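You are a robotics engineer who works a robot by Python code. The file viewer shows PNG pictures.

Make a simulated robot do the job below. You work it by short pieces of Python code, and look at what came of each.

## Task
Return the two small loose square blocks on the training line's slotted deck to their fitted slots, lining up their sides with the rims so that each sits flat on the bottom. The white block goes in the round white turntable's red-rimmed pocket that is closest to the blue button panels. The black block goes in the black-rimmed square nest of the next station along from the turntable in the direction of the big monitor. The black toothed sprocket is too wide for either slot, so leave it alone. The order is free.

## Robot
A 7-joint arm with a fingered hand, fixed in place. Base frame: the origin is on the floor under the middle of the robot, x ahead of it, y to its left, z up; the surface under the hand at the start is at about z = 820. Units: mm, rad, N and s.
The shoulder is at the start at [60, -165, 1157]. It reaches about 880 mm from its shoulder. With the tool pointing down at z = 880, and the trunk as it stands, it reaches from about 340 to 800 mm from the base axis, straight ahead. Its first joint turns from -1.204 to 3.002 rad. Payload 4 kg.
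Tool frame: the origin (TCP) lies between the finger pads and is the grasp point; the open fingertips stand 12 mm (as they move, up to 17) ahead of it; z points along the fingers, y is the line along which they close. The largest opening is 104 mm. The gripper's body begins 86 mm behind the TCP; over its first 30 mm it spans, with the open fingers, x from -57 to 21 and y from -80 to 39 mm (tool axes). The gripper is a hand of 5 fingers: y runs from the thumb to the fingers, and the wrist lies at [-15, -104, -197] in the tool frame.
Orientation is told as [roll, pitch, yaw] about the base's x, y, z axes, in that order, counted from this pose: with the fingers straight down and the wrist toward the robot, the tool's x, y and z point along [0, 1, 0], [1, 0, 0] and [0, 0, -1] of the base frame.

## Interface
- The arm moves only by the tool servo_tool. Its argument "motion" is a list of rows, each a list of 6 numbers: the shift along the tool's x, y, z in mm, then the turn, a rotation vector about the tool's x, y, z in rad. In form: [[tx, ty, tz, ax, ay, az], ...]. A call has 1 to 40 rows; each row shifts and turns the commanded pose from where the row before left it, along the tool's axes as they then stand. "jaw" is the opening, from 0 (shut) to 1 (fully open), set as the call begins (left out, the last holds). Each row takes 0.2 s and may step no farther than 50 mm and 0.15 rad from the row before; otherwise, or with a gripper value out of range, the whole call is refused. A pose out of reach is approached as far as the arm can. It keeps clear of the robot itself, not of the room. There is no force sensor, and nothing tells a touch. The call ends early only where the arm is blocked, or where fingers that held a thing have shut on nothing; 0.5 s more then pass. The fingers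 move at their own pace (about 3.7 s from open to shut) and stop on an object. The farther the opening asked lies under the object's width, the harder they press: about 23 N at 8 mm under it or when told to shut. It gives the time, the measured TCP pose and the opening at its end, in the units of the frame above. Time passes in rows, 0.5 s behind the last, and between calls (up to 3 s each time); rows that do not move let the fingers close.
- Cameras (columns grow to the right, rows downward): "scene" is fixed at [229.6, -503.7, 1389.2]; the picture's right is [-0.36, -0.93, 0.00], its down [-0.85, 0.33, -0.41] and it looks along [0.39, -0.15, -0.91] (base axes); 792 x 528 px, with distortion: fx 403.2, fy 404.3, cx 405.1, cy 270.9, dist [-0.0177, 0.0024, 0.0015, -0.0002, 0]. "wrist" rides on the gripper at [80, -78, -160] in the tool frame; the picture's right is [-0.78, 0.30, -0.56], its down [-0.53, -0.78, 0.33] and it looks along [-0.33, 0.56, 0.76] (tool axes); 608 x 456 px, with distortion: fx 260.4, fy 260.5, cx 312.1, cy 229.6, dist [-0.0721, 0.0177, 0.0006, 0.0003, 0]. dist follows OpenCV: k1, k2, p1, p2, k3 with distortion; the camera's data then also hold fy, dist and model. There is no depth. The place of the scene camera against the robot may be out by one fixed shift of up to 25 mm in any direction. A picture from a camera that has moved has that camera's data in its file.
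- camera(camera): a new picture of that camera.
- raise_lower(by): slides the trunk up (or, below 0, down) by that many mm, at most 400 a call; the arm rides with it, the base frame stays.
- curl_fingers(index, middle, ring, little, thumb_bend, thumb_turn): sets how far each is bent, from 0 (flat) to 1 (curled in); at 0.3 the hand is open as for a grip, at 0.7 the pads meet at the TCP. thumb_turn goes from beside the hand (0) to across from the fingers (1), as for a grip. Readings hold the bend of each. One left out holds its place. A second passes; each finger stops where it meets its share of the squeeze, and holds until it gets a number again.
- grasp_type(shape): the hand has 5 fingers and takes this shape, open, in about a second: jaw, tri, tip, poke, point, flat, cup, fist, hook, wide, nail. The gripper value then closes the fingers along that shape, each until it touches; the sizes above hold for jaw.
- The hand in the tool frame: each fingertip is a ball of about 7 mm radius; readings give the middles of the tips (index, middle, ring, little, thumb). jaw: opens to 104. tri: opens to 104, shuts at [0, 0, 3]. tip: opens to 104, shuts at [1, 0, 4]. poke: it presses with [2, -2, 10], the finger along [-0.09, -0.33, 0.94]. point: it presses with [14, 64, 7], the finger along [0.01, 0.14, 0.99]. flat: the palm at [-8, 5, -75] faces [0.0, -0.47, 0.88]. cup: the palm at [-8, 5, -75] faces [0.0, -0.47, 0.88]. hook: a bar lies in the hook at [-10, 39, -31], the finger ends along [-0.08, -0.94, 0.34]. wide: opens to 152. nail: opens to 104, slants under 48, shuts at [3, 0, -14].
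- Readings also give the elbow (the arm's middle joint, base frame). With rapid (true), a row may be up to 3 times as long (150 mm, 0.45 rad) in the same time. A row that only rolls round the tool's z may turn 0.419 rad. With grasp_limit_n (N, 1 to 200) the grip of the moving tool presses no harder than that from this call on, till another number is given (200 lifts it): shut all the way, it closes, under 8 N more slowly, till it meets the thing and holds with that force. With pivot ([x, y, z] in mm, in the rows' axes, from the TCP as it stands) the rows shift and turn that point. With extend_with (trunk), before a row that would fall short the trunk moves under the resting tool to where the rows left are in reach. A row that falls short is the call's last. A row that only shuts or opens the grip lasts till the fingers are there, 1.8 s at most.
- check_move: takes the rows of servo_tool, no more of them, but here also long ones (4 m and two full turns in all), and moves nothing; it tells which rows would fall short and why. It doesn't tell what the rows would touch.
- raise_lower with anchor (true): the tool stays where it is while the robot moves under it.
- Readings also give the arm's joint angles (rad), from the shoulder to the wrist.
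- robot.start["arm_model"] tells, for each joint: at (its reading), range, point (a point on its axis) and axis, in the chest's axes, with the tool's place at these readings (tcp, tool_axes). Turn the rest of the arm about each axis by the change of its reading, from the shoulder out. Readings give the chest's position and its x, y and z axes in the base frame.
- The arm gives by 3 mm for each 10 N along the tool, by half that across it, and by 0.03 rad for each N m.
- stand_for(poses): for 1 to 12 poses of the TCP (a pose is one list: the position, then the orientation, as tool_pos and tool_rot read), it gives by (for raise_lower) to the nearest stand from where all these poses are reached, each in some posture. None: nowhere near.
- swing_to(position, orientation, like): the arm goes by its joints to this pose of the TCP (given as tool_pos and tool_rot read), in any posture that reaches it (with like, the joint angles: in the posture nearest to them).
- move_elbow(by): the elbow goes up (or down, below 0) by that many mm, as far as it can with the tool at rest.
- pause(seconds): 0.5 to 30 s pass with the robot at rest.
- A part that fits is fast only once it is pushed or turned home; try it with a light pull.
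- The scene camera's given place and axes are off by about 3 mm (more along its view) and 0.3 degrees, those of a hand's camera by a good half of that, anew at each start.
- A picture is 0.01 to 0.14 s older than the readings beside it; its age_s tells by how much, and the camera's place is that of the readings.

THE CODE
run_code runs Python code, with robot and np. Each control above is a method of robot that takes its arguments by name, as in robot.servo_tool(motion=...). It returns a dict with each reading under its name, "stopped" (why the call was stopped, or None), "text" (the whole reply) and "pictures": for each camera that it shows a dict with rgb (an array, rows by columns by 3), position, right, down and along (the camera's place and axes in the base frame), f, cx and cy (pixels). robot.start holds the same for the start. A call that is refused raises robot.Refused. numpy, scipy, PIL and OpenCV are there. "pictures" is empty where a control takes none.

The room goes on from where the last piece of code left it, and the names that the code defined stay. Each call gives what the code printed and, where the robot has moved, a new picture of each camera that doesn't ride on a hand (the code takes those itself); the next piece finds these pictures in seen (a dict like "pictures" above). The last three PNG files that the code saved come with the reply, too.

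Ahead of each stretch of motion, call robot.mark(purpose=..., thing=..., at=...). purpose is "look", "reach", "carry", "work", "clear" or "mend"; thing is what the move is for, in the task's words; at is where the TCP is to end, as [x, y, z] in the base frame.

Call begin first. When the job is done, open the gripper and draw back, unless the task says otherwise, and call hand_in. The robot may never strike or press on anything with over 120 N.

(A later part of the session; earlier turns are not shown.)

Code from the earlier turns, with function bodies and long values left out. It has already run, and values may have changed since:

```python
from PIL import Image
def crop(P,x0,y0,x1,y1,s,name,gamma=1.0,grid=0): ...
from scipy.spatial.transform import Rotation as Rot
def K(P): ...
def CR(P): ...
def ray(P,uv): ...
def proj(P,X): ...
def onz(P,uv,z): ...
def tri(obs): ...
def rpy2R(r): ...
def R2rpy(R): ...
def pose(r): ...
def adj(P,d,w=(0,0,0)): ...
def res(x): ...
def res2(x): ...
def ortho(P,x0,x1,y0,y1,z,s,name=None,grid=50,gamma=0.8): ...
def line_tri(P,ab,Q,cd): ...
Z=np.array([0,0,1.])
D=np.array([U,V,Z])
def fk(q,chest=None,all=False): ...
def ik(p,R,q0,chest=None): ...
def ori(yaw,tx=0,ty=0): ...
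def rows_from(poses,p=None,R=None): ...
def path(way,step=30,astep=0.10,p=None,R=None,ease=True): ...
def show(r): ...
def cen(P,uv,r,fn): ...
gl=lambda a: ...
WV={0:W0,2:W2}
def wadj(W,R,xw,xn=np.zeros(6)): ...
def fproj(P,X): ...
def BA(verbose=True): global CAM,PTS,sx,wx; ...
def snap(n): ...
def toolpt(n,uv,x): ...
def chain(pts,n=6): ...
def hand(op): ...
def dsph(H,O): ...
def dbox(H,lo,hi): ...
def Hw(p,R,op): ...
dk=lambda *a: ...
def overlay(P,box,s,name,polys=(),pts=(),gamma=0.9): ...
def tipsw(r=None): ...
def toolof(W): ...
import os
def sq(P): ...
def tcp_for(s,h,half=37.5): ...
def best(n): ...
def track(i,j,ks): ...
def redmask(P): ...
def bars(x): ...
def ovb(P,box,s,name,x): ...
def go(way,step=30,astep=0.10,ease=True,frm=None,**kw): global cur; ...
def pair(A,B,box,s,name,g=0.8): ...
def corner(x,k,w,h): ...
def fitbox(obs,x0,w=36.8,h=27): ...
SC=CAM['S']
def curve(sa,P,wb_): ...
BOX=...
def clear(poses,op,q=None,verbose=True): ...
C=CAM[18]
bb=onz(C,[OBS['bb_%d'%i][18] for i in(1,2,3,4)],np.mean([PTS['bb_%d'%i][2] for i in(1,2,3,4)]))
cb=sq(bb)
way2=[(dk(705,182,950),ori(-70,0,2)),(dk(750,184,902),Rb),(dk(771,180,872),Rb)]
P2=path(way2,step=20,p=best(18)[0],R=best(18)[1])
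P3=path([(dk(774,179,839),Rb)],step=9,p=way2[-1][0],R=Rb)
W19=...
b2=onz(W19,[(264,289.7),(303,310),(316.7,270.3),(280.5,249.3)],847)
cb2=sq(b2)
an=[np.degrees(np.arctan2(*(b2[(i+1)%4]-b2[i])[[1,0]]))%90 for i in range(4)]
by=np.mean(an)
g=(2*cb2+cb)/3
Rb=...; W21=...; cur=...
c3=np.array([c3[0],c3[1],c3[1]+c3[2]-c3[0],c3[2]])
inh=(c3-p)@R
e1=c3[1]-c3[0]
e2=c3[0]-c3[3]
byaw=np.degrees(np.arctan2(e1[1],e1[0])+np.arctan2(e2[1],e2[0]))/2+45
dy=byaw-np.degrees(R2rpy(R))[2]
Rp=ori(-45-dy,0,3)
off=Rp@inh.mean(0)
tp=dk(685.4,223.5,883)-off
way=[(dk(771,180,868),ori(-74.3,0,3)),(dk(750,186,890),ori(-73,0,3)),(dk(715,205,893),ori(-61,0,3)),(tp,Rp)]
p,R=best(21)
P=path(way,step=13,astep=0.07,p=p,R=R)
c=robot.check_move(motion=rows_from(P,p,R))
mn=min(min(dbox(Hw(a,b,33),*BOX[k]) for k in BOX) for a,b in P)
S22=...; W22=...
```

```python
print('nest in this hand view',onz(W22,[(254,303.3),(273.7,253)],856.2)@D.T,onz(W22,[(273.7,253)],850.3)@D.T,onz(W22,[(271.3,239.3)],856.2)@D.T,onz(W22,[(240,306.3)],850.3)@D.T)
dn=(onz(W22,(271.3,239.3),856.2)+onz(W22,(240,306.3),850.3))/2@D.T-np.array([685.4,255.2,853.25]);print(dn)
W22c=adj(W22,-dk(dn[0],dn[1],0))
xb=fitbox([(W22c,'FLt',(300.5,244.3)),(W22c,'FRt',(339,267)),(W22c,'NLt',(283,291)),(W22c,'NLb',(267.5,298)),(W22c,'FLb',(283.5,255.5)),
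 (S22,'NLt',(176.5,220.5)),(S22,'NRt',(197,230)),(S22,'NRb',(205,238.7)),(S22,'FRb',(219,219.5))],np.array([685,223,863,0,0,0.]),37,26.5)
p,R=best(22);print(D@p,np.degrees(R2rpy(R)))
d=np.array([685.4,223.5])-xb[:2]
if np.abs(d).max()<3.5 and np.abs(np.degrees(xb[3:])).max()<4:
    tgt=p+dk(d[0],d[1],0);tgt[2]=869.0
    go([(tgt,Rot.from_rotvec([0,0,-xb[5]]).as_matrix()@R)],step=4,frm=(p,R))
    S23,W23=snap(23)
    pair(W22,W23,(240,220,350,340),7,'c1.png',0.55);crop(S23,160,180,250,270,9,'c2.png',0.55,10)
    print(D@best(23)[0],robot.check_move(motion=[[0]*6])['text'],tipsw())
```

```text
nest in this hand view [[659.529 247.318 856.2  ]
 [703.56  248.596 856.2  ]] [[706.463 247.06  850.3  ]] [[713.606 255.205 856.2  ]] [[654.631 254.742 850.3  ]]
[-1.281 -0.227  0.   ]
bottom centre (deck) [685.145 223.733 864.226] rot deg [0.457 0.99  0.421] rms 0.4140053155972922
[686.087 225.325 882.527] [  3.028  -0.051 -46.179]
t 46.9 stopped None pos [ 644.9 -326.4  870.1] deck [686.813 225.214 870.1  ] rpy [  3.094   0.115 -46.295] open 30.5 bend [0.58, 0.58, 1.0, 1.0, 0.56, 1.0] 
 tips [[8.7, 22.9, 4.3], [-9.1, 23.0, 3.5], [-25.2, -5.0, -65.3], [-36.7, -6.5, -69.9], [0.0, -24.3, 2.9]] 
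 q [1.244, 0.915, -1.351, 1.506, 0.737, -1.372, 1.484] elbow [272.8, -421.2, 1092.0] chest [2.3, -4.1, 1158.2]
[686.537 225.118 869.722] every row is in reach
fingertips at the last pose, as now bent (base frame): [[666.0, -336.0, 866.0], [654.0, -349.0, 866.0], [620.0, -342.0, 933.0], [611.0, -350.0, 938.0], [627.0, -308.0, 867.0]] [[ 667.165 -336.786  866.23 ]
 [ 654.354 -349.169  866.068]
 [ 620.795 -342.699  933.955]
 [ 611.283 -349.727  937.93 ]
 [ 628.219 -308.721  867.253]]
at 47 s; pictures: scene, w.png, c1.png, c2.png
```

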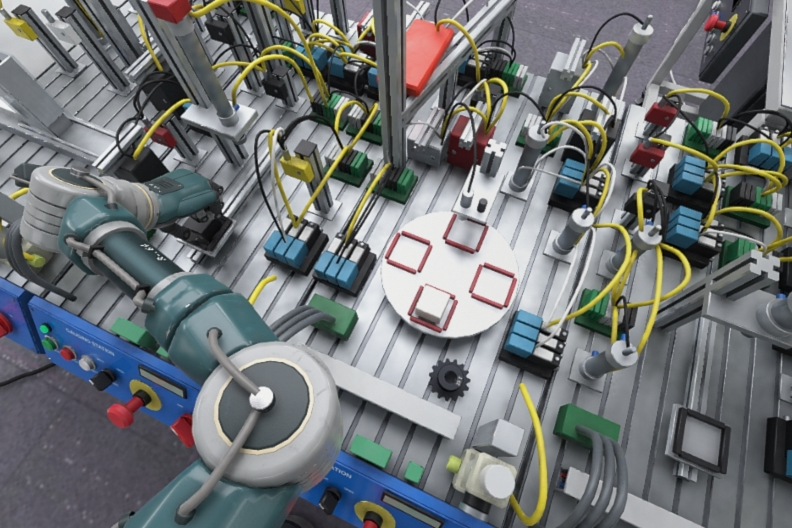

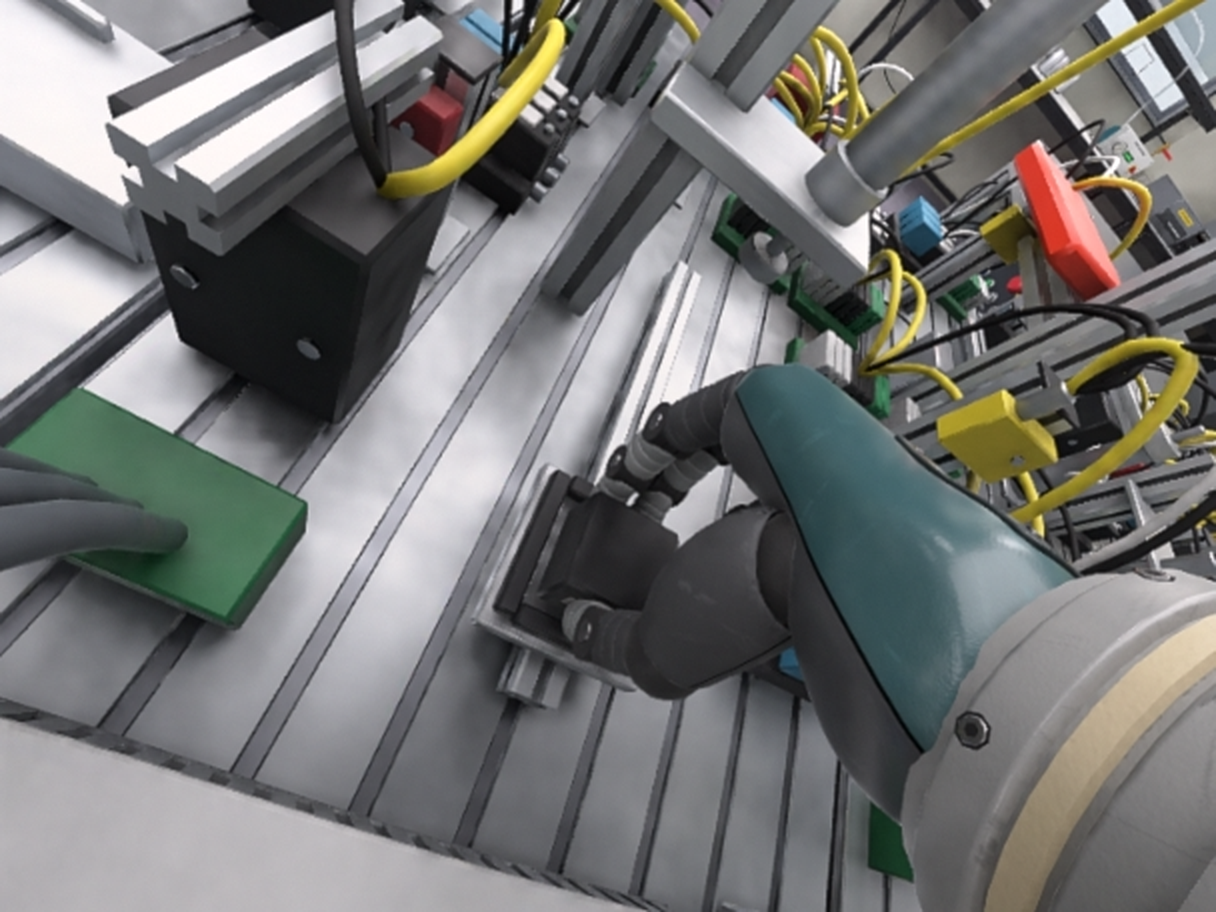

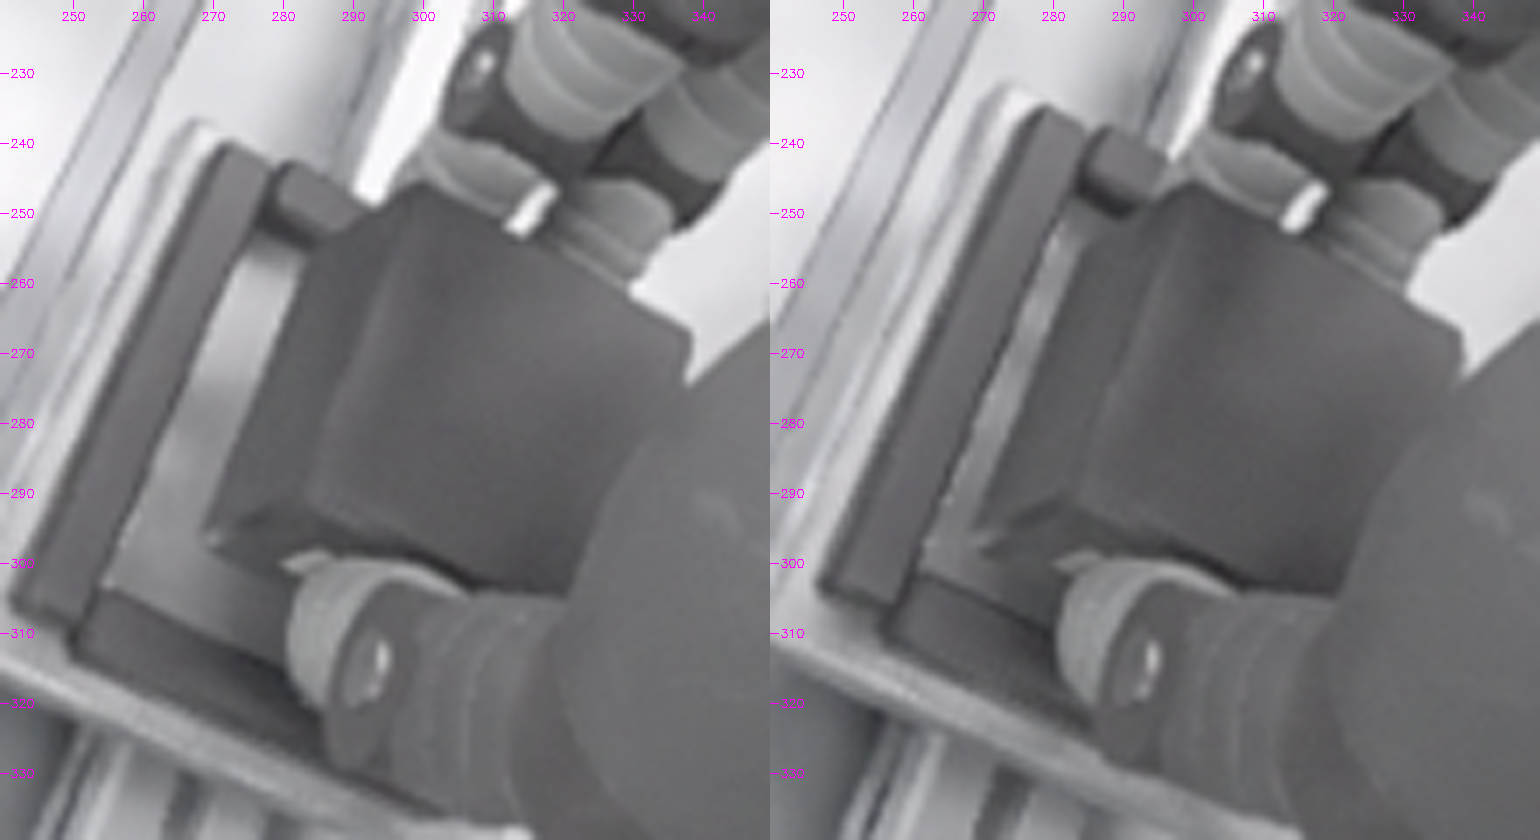

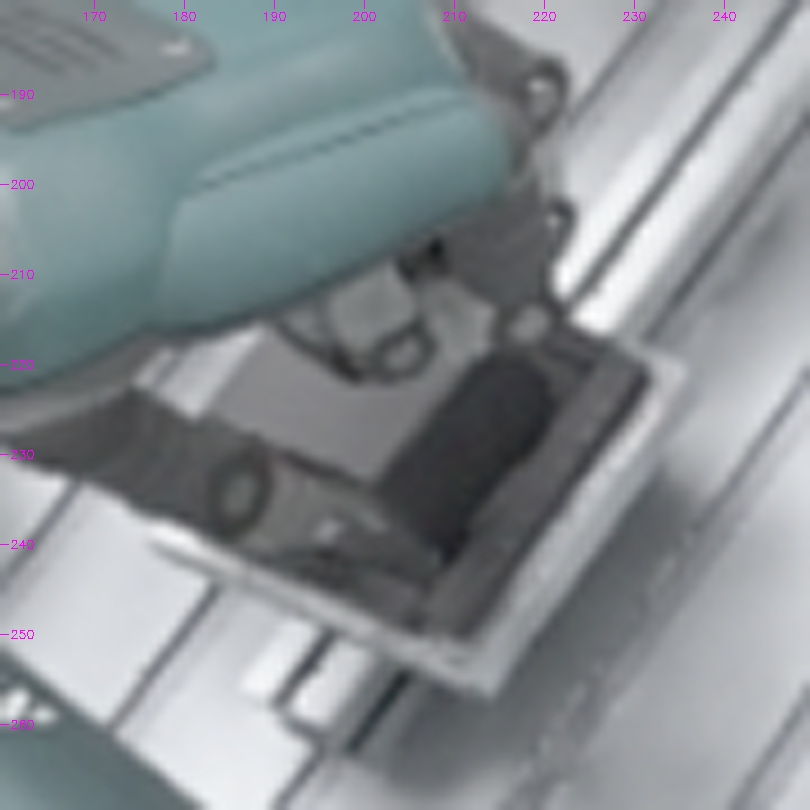

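```python
p,R=best(23)
cur=robot.servo_tool(motion=[list(map(float,np.r_[R.T@(-2.3*Z),0,0,0]))]);show(cur)
S24,W24=snap(24);os.remove('w.png')
print(D@best(24)[0],robot.check_move(motion=[[0]*6])['text'],tipsw())
pair(W23,W24,(240,220,350,340),7,'c1.png',0.55)
p,R=best(24)
wayc=[(p+Z*38,R),(dk(665,205,965),ori(-44,0,2)),(dk(620,160,1030),ori(-40,0,0))]
clear(path(wayc,step=25,p=p,R=R),70);print(robot.check_move(motion=rows_from(path(wayc,step=25,p=p,R=R),p,R))['text'])
```

```text
t 47.3 stopped None pos [ 645.3 -326.3  869.9] deck [687.025 225.567 869.9  ] rpy [  3.094   0.    -46.295] open 30.5 bend [0.58, 0.58, 1.0, 1.0, 0.56, 1.0] 
 tips [[8.7, 22.9, 4.3], [-9.1, 23.0, 3.5], [-25.2, -5.0, -65.3], [-36.7, -6.5, -69.9], [0.0, -24.3, 2.9]] 
 q [1.244, 0.913, -1.351, 1.504, 0.735, -1.37, 1.485] elbow [272.6, -422.1, 1087.8] chest [1.9, -4.0, 1158.2]
[686.734 225.485 869.525] every row is in reach
fingertips at the last pose, as now bent (base frame): [[666.0, -336.0, 864.0], [654.0, -349.0, 864.0], [620.0, -342.0, 931.0], [611.0, -350.0, 935.0], [627.0, -308.0, 864.0]] [[ 667.571 -336.692  866.076]
 [ 654.759 -349.075  865.914]
 [ 621.107 -342.507  933.745]
 [ 611.589 -349.529  937.717]
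 [ 628.623 -308.625  867.004]]
[687. 225. 884.] -46 [('nest', 18), ('rail', 35)] arm reg 51 q [ 1.26  0.92 -1.34  1.5   0.75 -1.38  1.47] el 1095 0.0
[687. 225. 903.] -46 [('nest', 37), ('plate', 53)] arm cab 64 q [ 1.29  0.93 -1.33  1.52  0.77 -1.42  1.45] el 1102 0.0
[684. 223. 926.] -46 [('plate', 57), ('nest', 58)] arm cab 75 q [ 1.32  0.94 -1.32  1.55  0.79 -1.46  1.43] el 1110 0.0
[673. 213. 949.] -45 [('hose', 68), ('plate', 68)] arm cab 89 q [ 1.35  0.98 -1.3   1.61  0.82 -1.51  1.4 ] el 1119 0.0
[662. 202. 971.] -44 [('hose', 74), ('plate', 83)] arm cab 102 q [ 1.38  1.01 -1.29  1.68  0.85 -1.55  1.38] el 1127 0.0
[651. 191. 991.] -43 [('hose', 79), ('reg', 83)] arm cab 115 q [ 1.41  1.05 -1.27  1.74  0.89 -1.6   1.36] el 1134 0.0
[ 639.  179. 1008.] -42 [('reg', 71), ('hose', 76)] arm cab 126 q [ 1.44  1.09 -1.26  1.8   0.92 -1.64  1.34] el 1141 0.0
[ 628.  168. 1021.] -41 [('reg', 64), ('hose', 77)] arm cab 135 q [ 1.46  1.12 -1.24  1.85  0.94 -1.67  1.33] el 1145 0.0
[ 620.  160. 1030.] -40 [('reg', 61), ('hose', 80)] arm cab 142 q [ 1.47  1.14 -1.23  1.89  0.96 -1.69  1.32] el 1149 0.0
every row is in reach
fingertips at the last pose, as now bent (base frame): [[574.0, -332.0, 1024.0], [563.0, -347.0, 1025.0], [531.0, -341.0, 1093.0], [523.0, -349.0, 1098.0], [532.0, -309.0, 1025.0]]
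at 47 s; pictures: scene, c1.png
```

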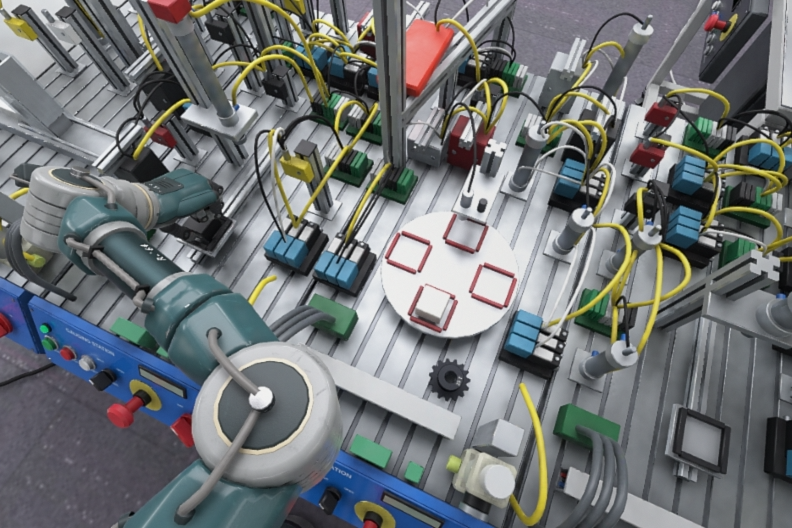

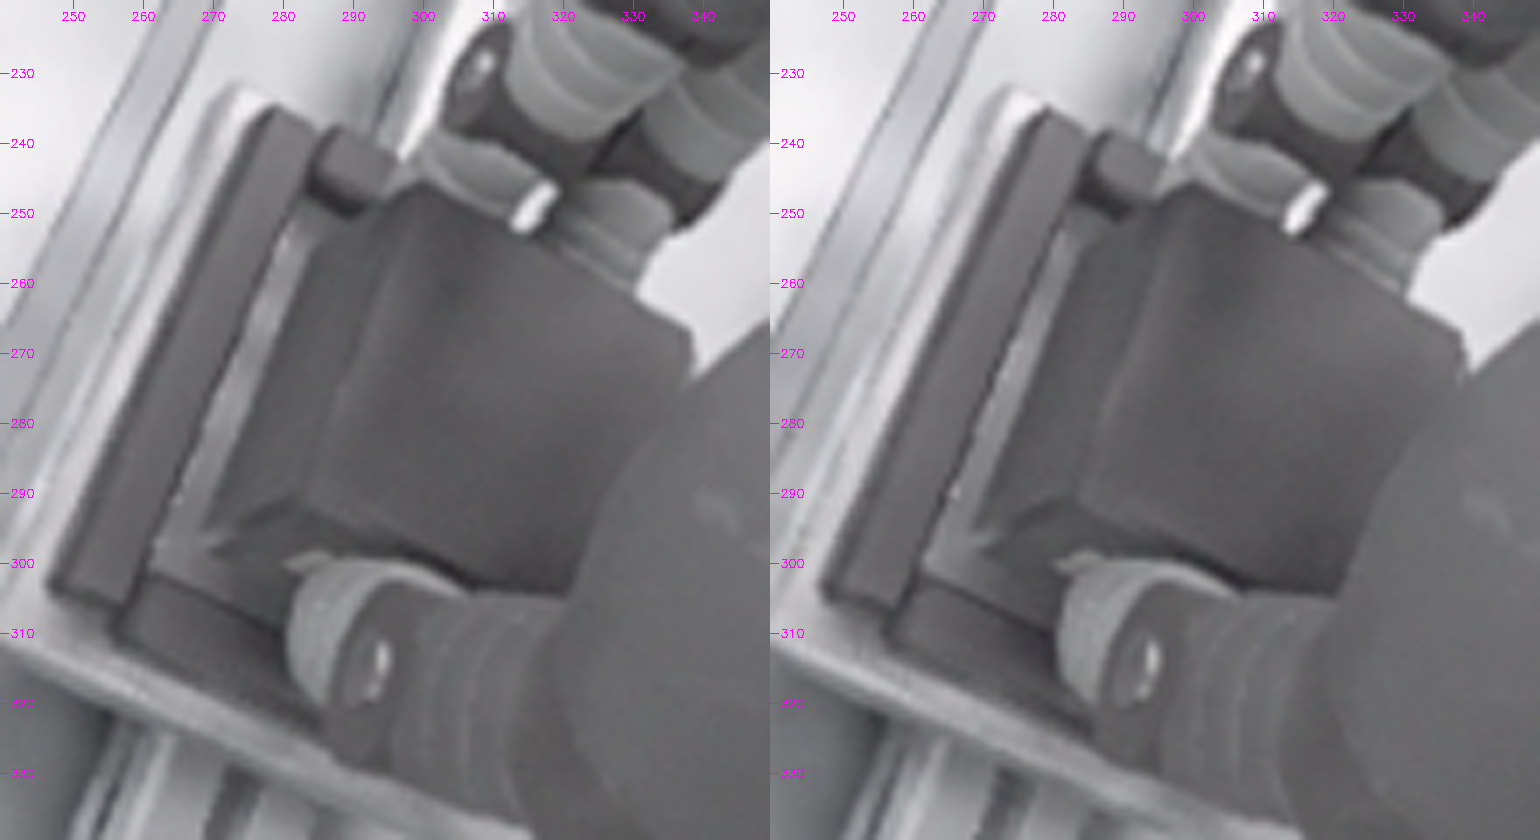

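```python
robot.mark(purpose='clear',thing='black block',at=wayc[-1][0].tolist())
cur=robot.servo_tool(motion=[[0,0,-2.0,0,0,0],[0]*6,[0]*6],jaw=0.5);show(cur)
if cur['opening']>44:
    go(wayc,step=22,jaw=1.0)
    S25,W25=snap(25)
    a=crop(S25,170,190,250,270,9,'c1.png',0.55,10);b=crop(S25,395,265,475,345,9,'c1.png',1.5,10);Image.fromarray(np.hstack([a,b])).save('c1.png')
    c=proj(W25,dk(685,223.5,860)).astype(int);print(c)
    crop(W25,c[0]-45,c[1]-45,c[0]+45,c[1]+45,10,'c2.png',0.6,5)
```

```text
t 48.4 stopped None pos [ 645.2 -326.6  870.5] deck [687.166 225.284 870.5  ] rpy [  3.037   0.    -46.753] open 49.2 bend [0.5, 0.49, 1.0, 1.0, 0.51, 1.0] 
 tips [[9.0, 32.1, 4.3], [-9.1, 34.2, 3.6], [-24.9, -6.2, -62.1], [-36.9, -6.7, -67.7], [-0.9, -34.3, 3.3]] 
 q [1.244, 0.911, -1.349, 1.503, 0.733, -1.377, 1.491] elbow [272.6, -422.1, 1087.8] chest [1.9, -3.9, 1158.2]
t 51.1 stopped None pos [ 550.7 -325.3 1028.8] deck [ 619.426  159.382 1028.8  ] rpy [  0.286   0.172 -39.935] open 96.3 bend [0.31, 0.3, 0.95, 0.96, 0.34, 0.97] 
 tips [[9.7, 57.8, 3.0], [-9.3, 58.4, 3.9], [-24.7, -7.5, -57.0], [-36.0, -7.4, -62.6], [0.4, -59.4, 0.9]] 
 q [1.456, 1.134, -1.211, 1.895, 0.958, -1.703, 1.326] elbow [219.0, -467.3, 1146.8] chest [3.0, -3.9, 1157.8]
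[220 234]
at 52 s; pictures: scene, w.png, c1.png, c2.png
```

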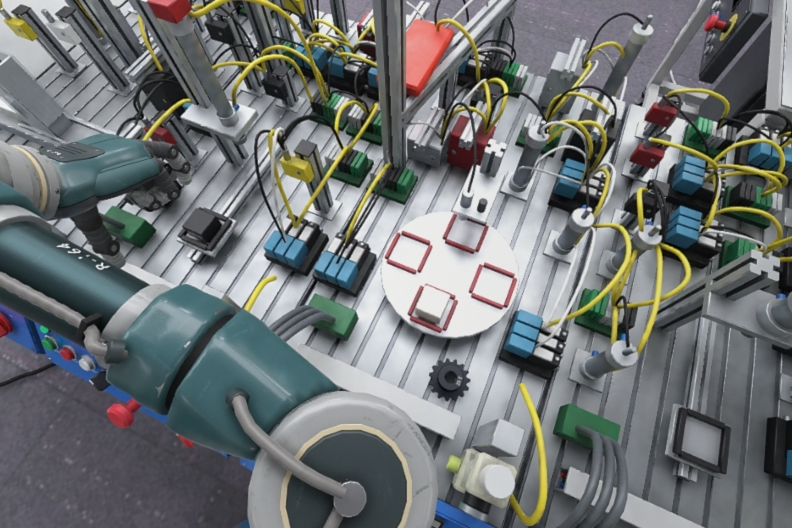

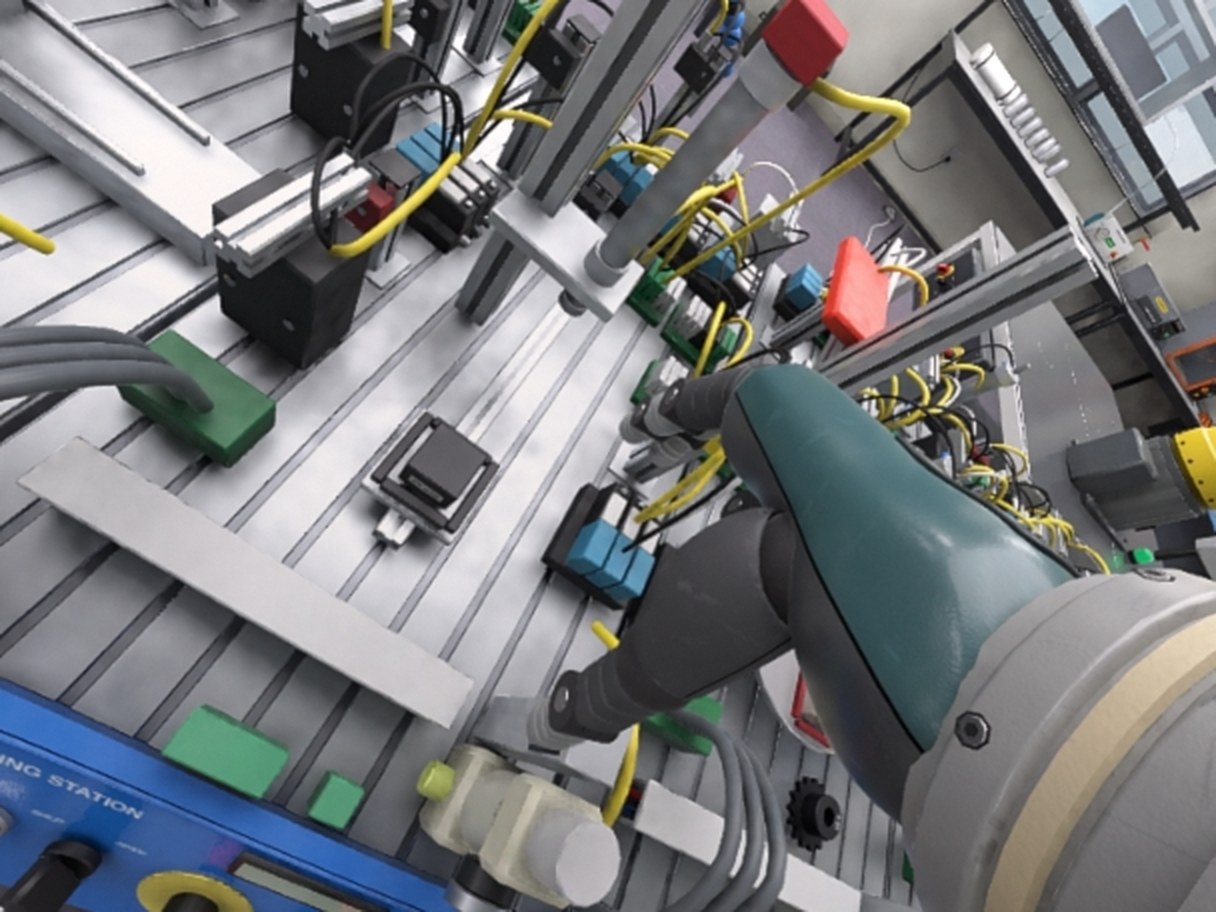

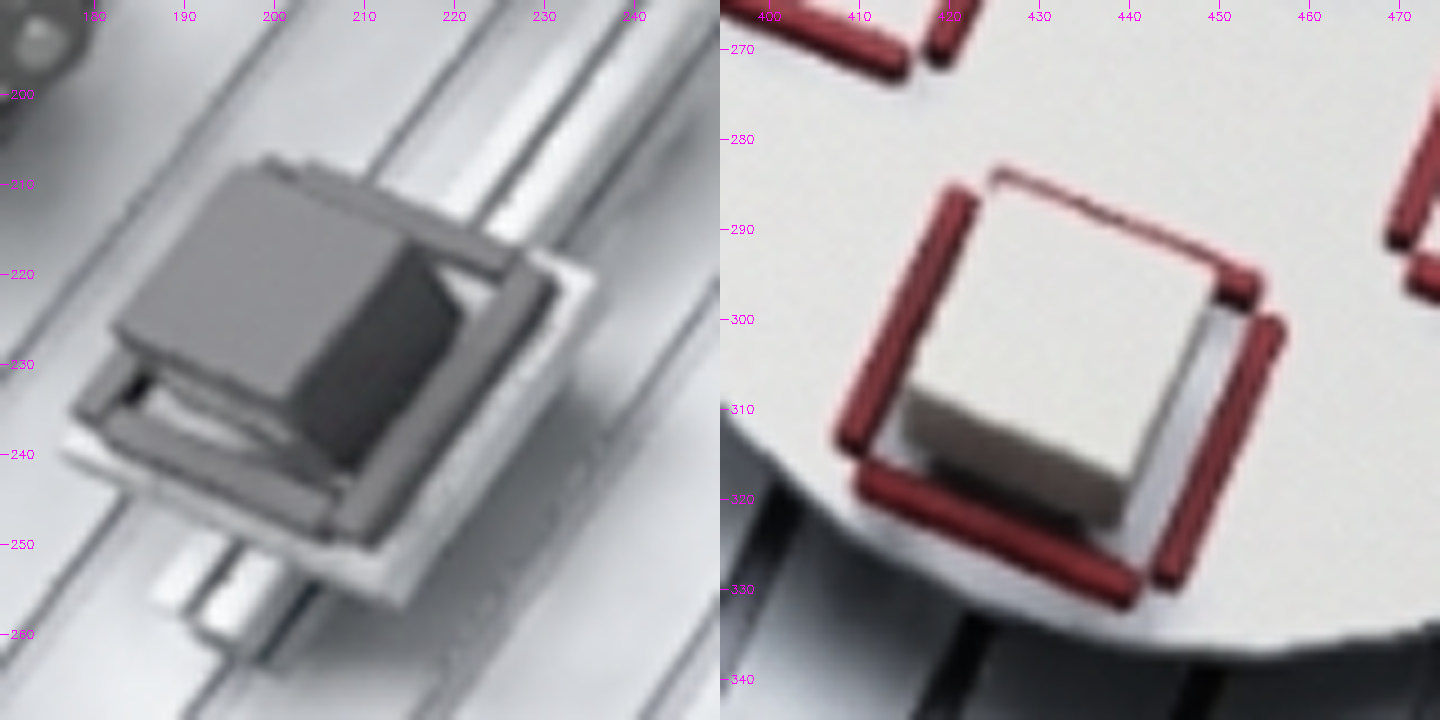

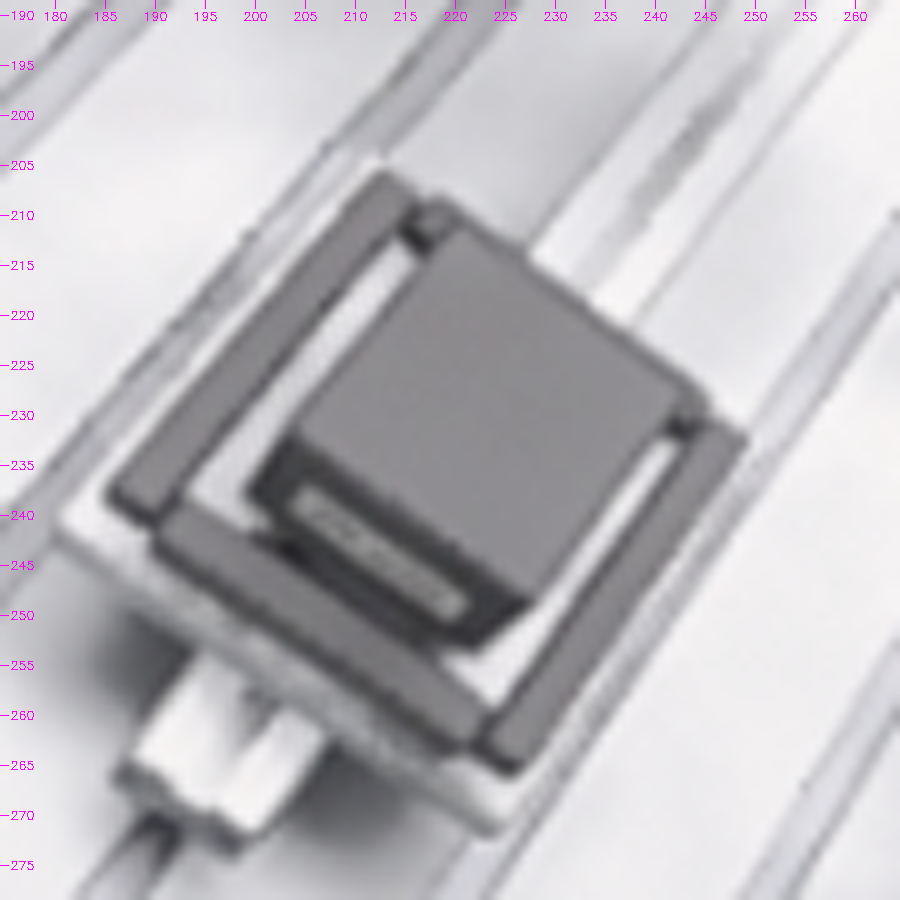

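Request:
hand_in()

```text
Handed in.
```

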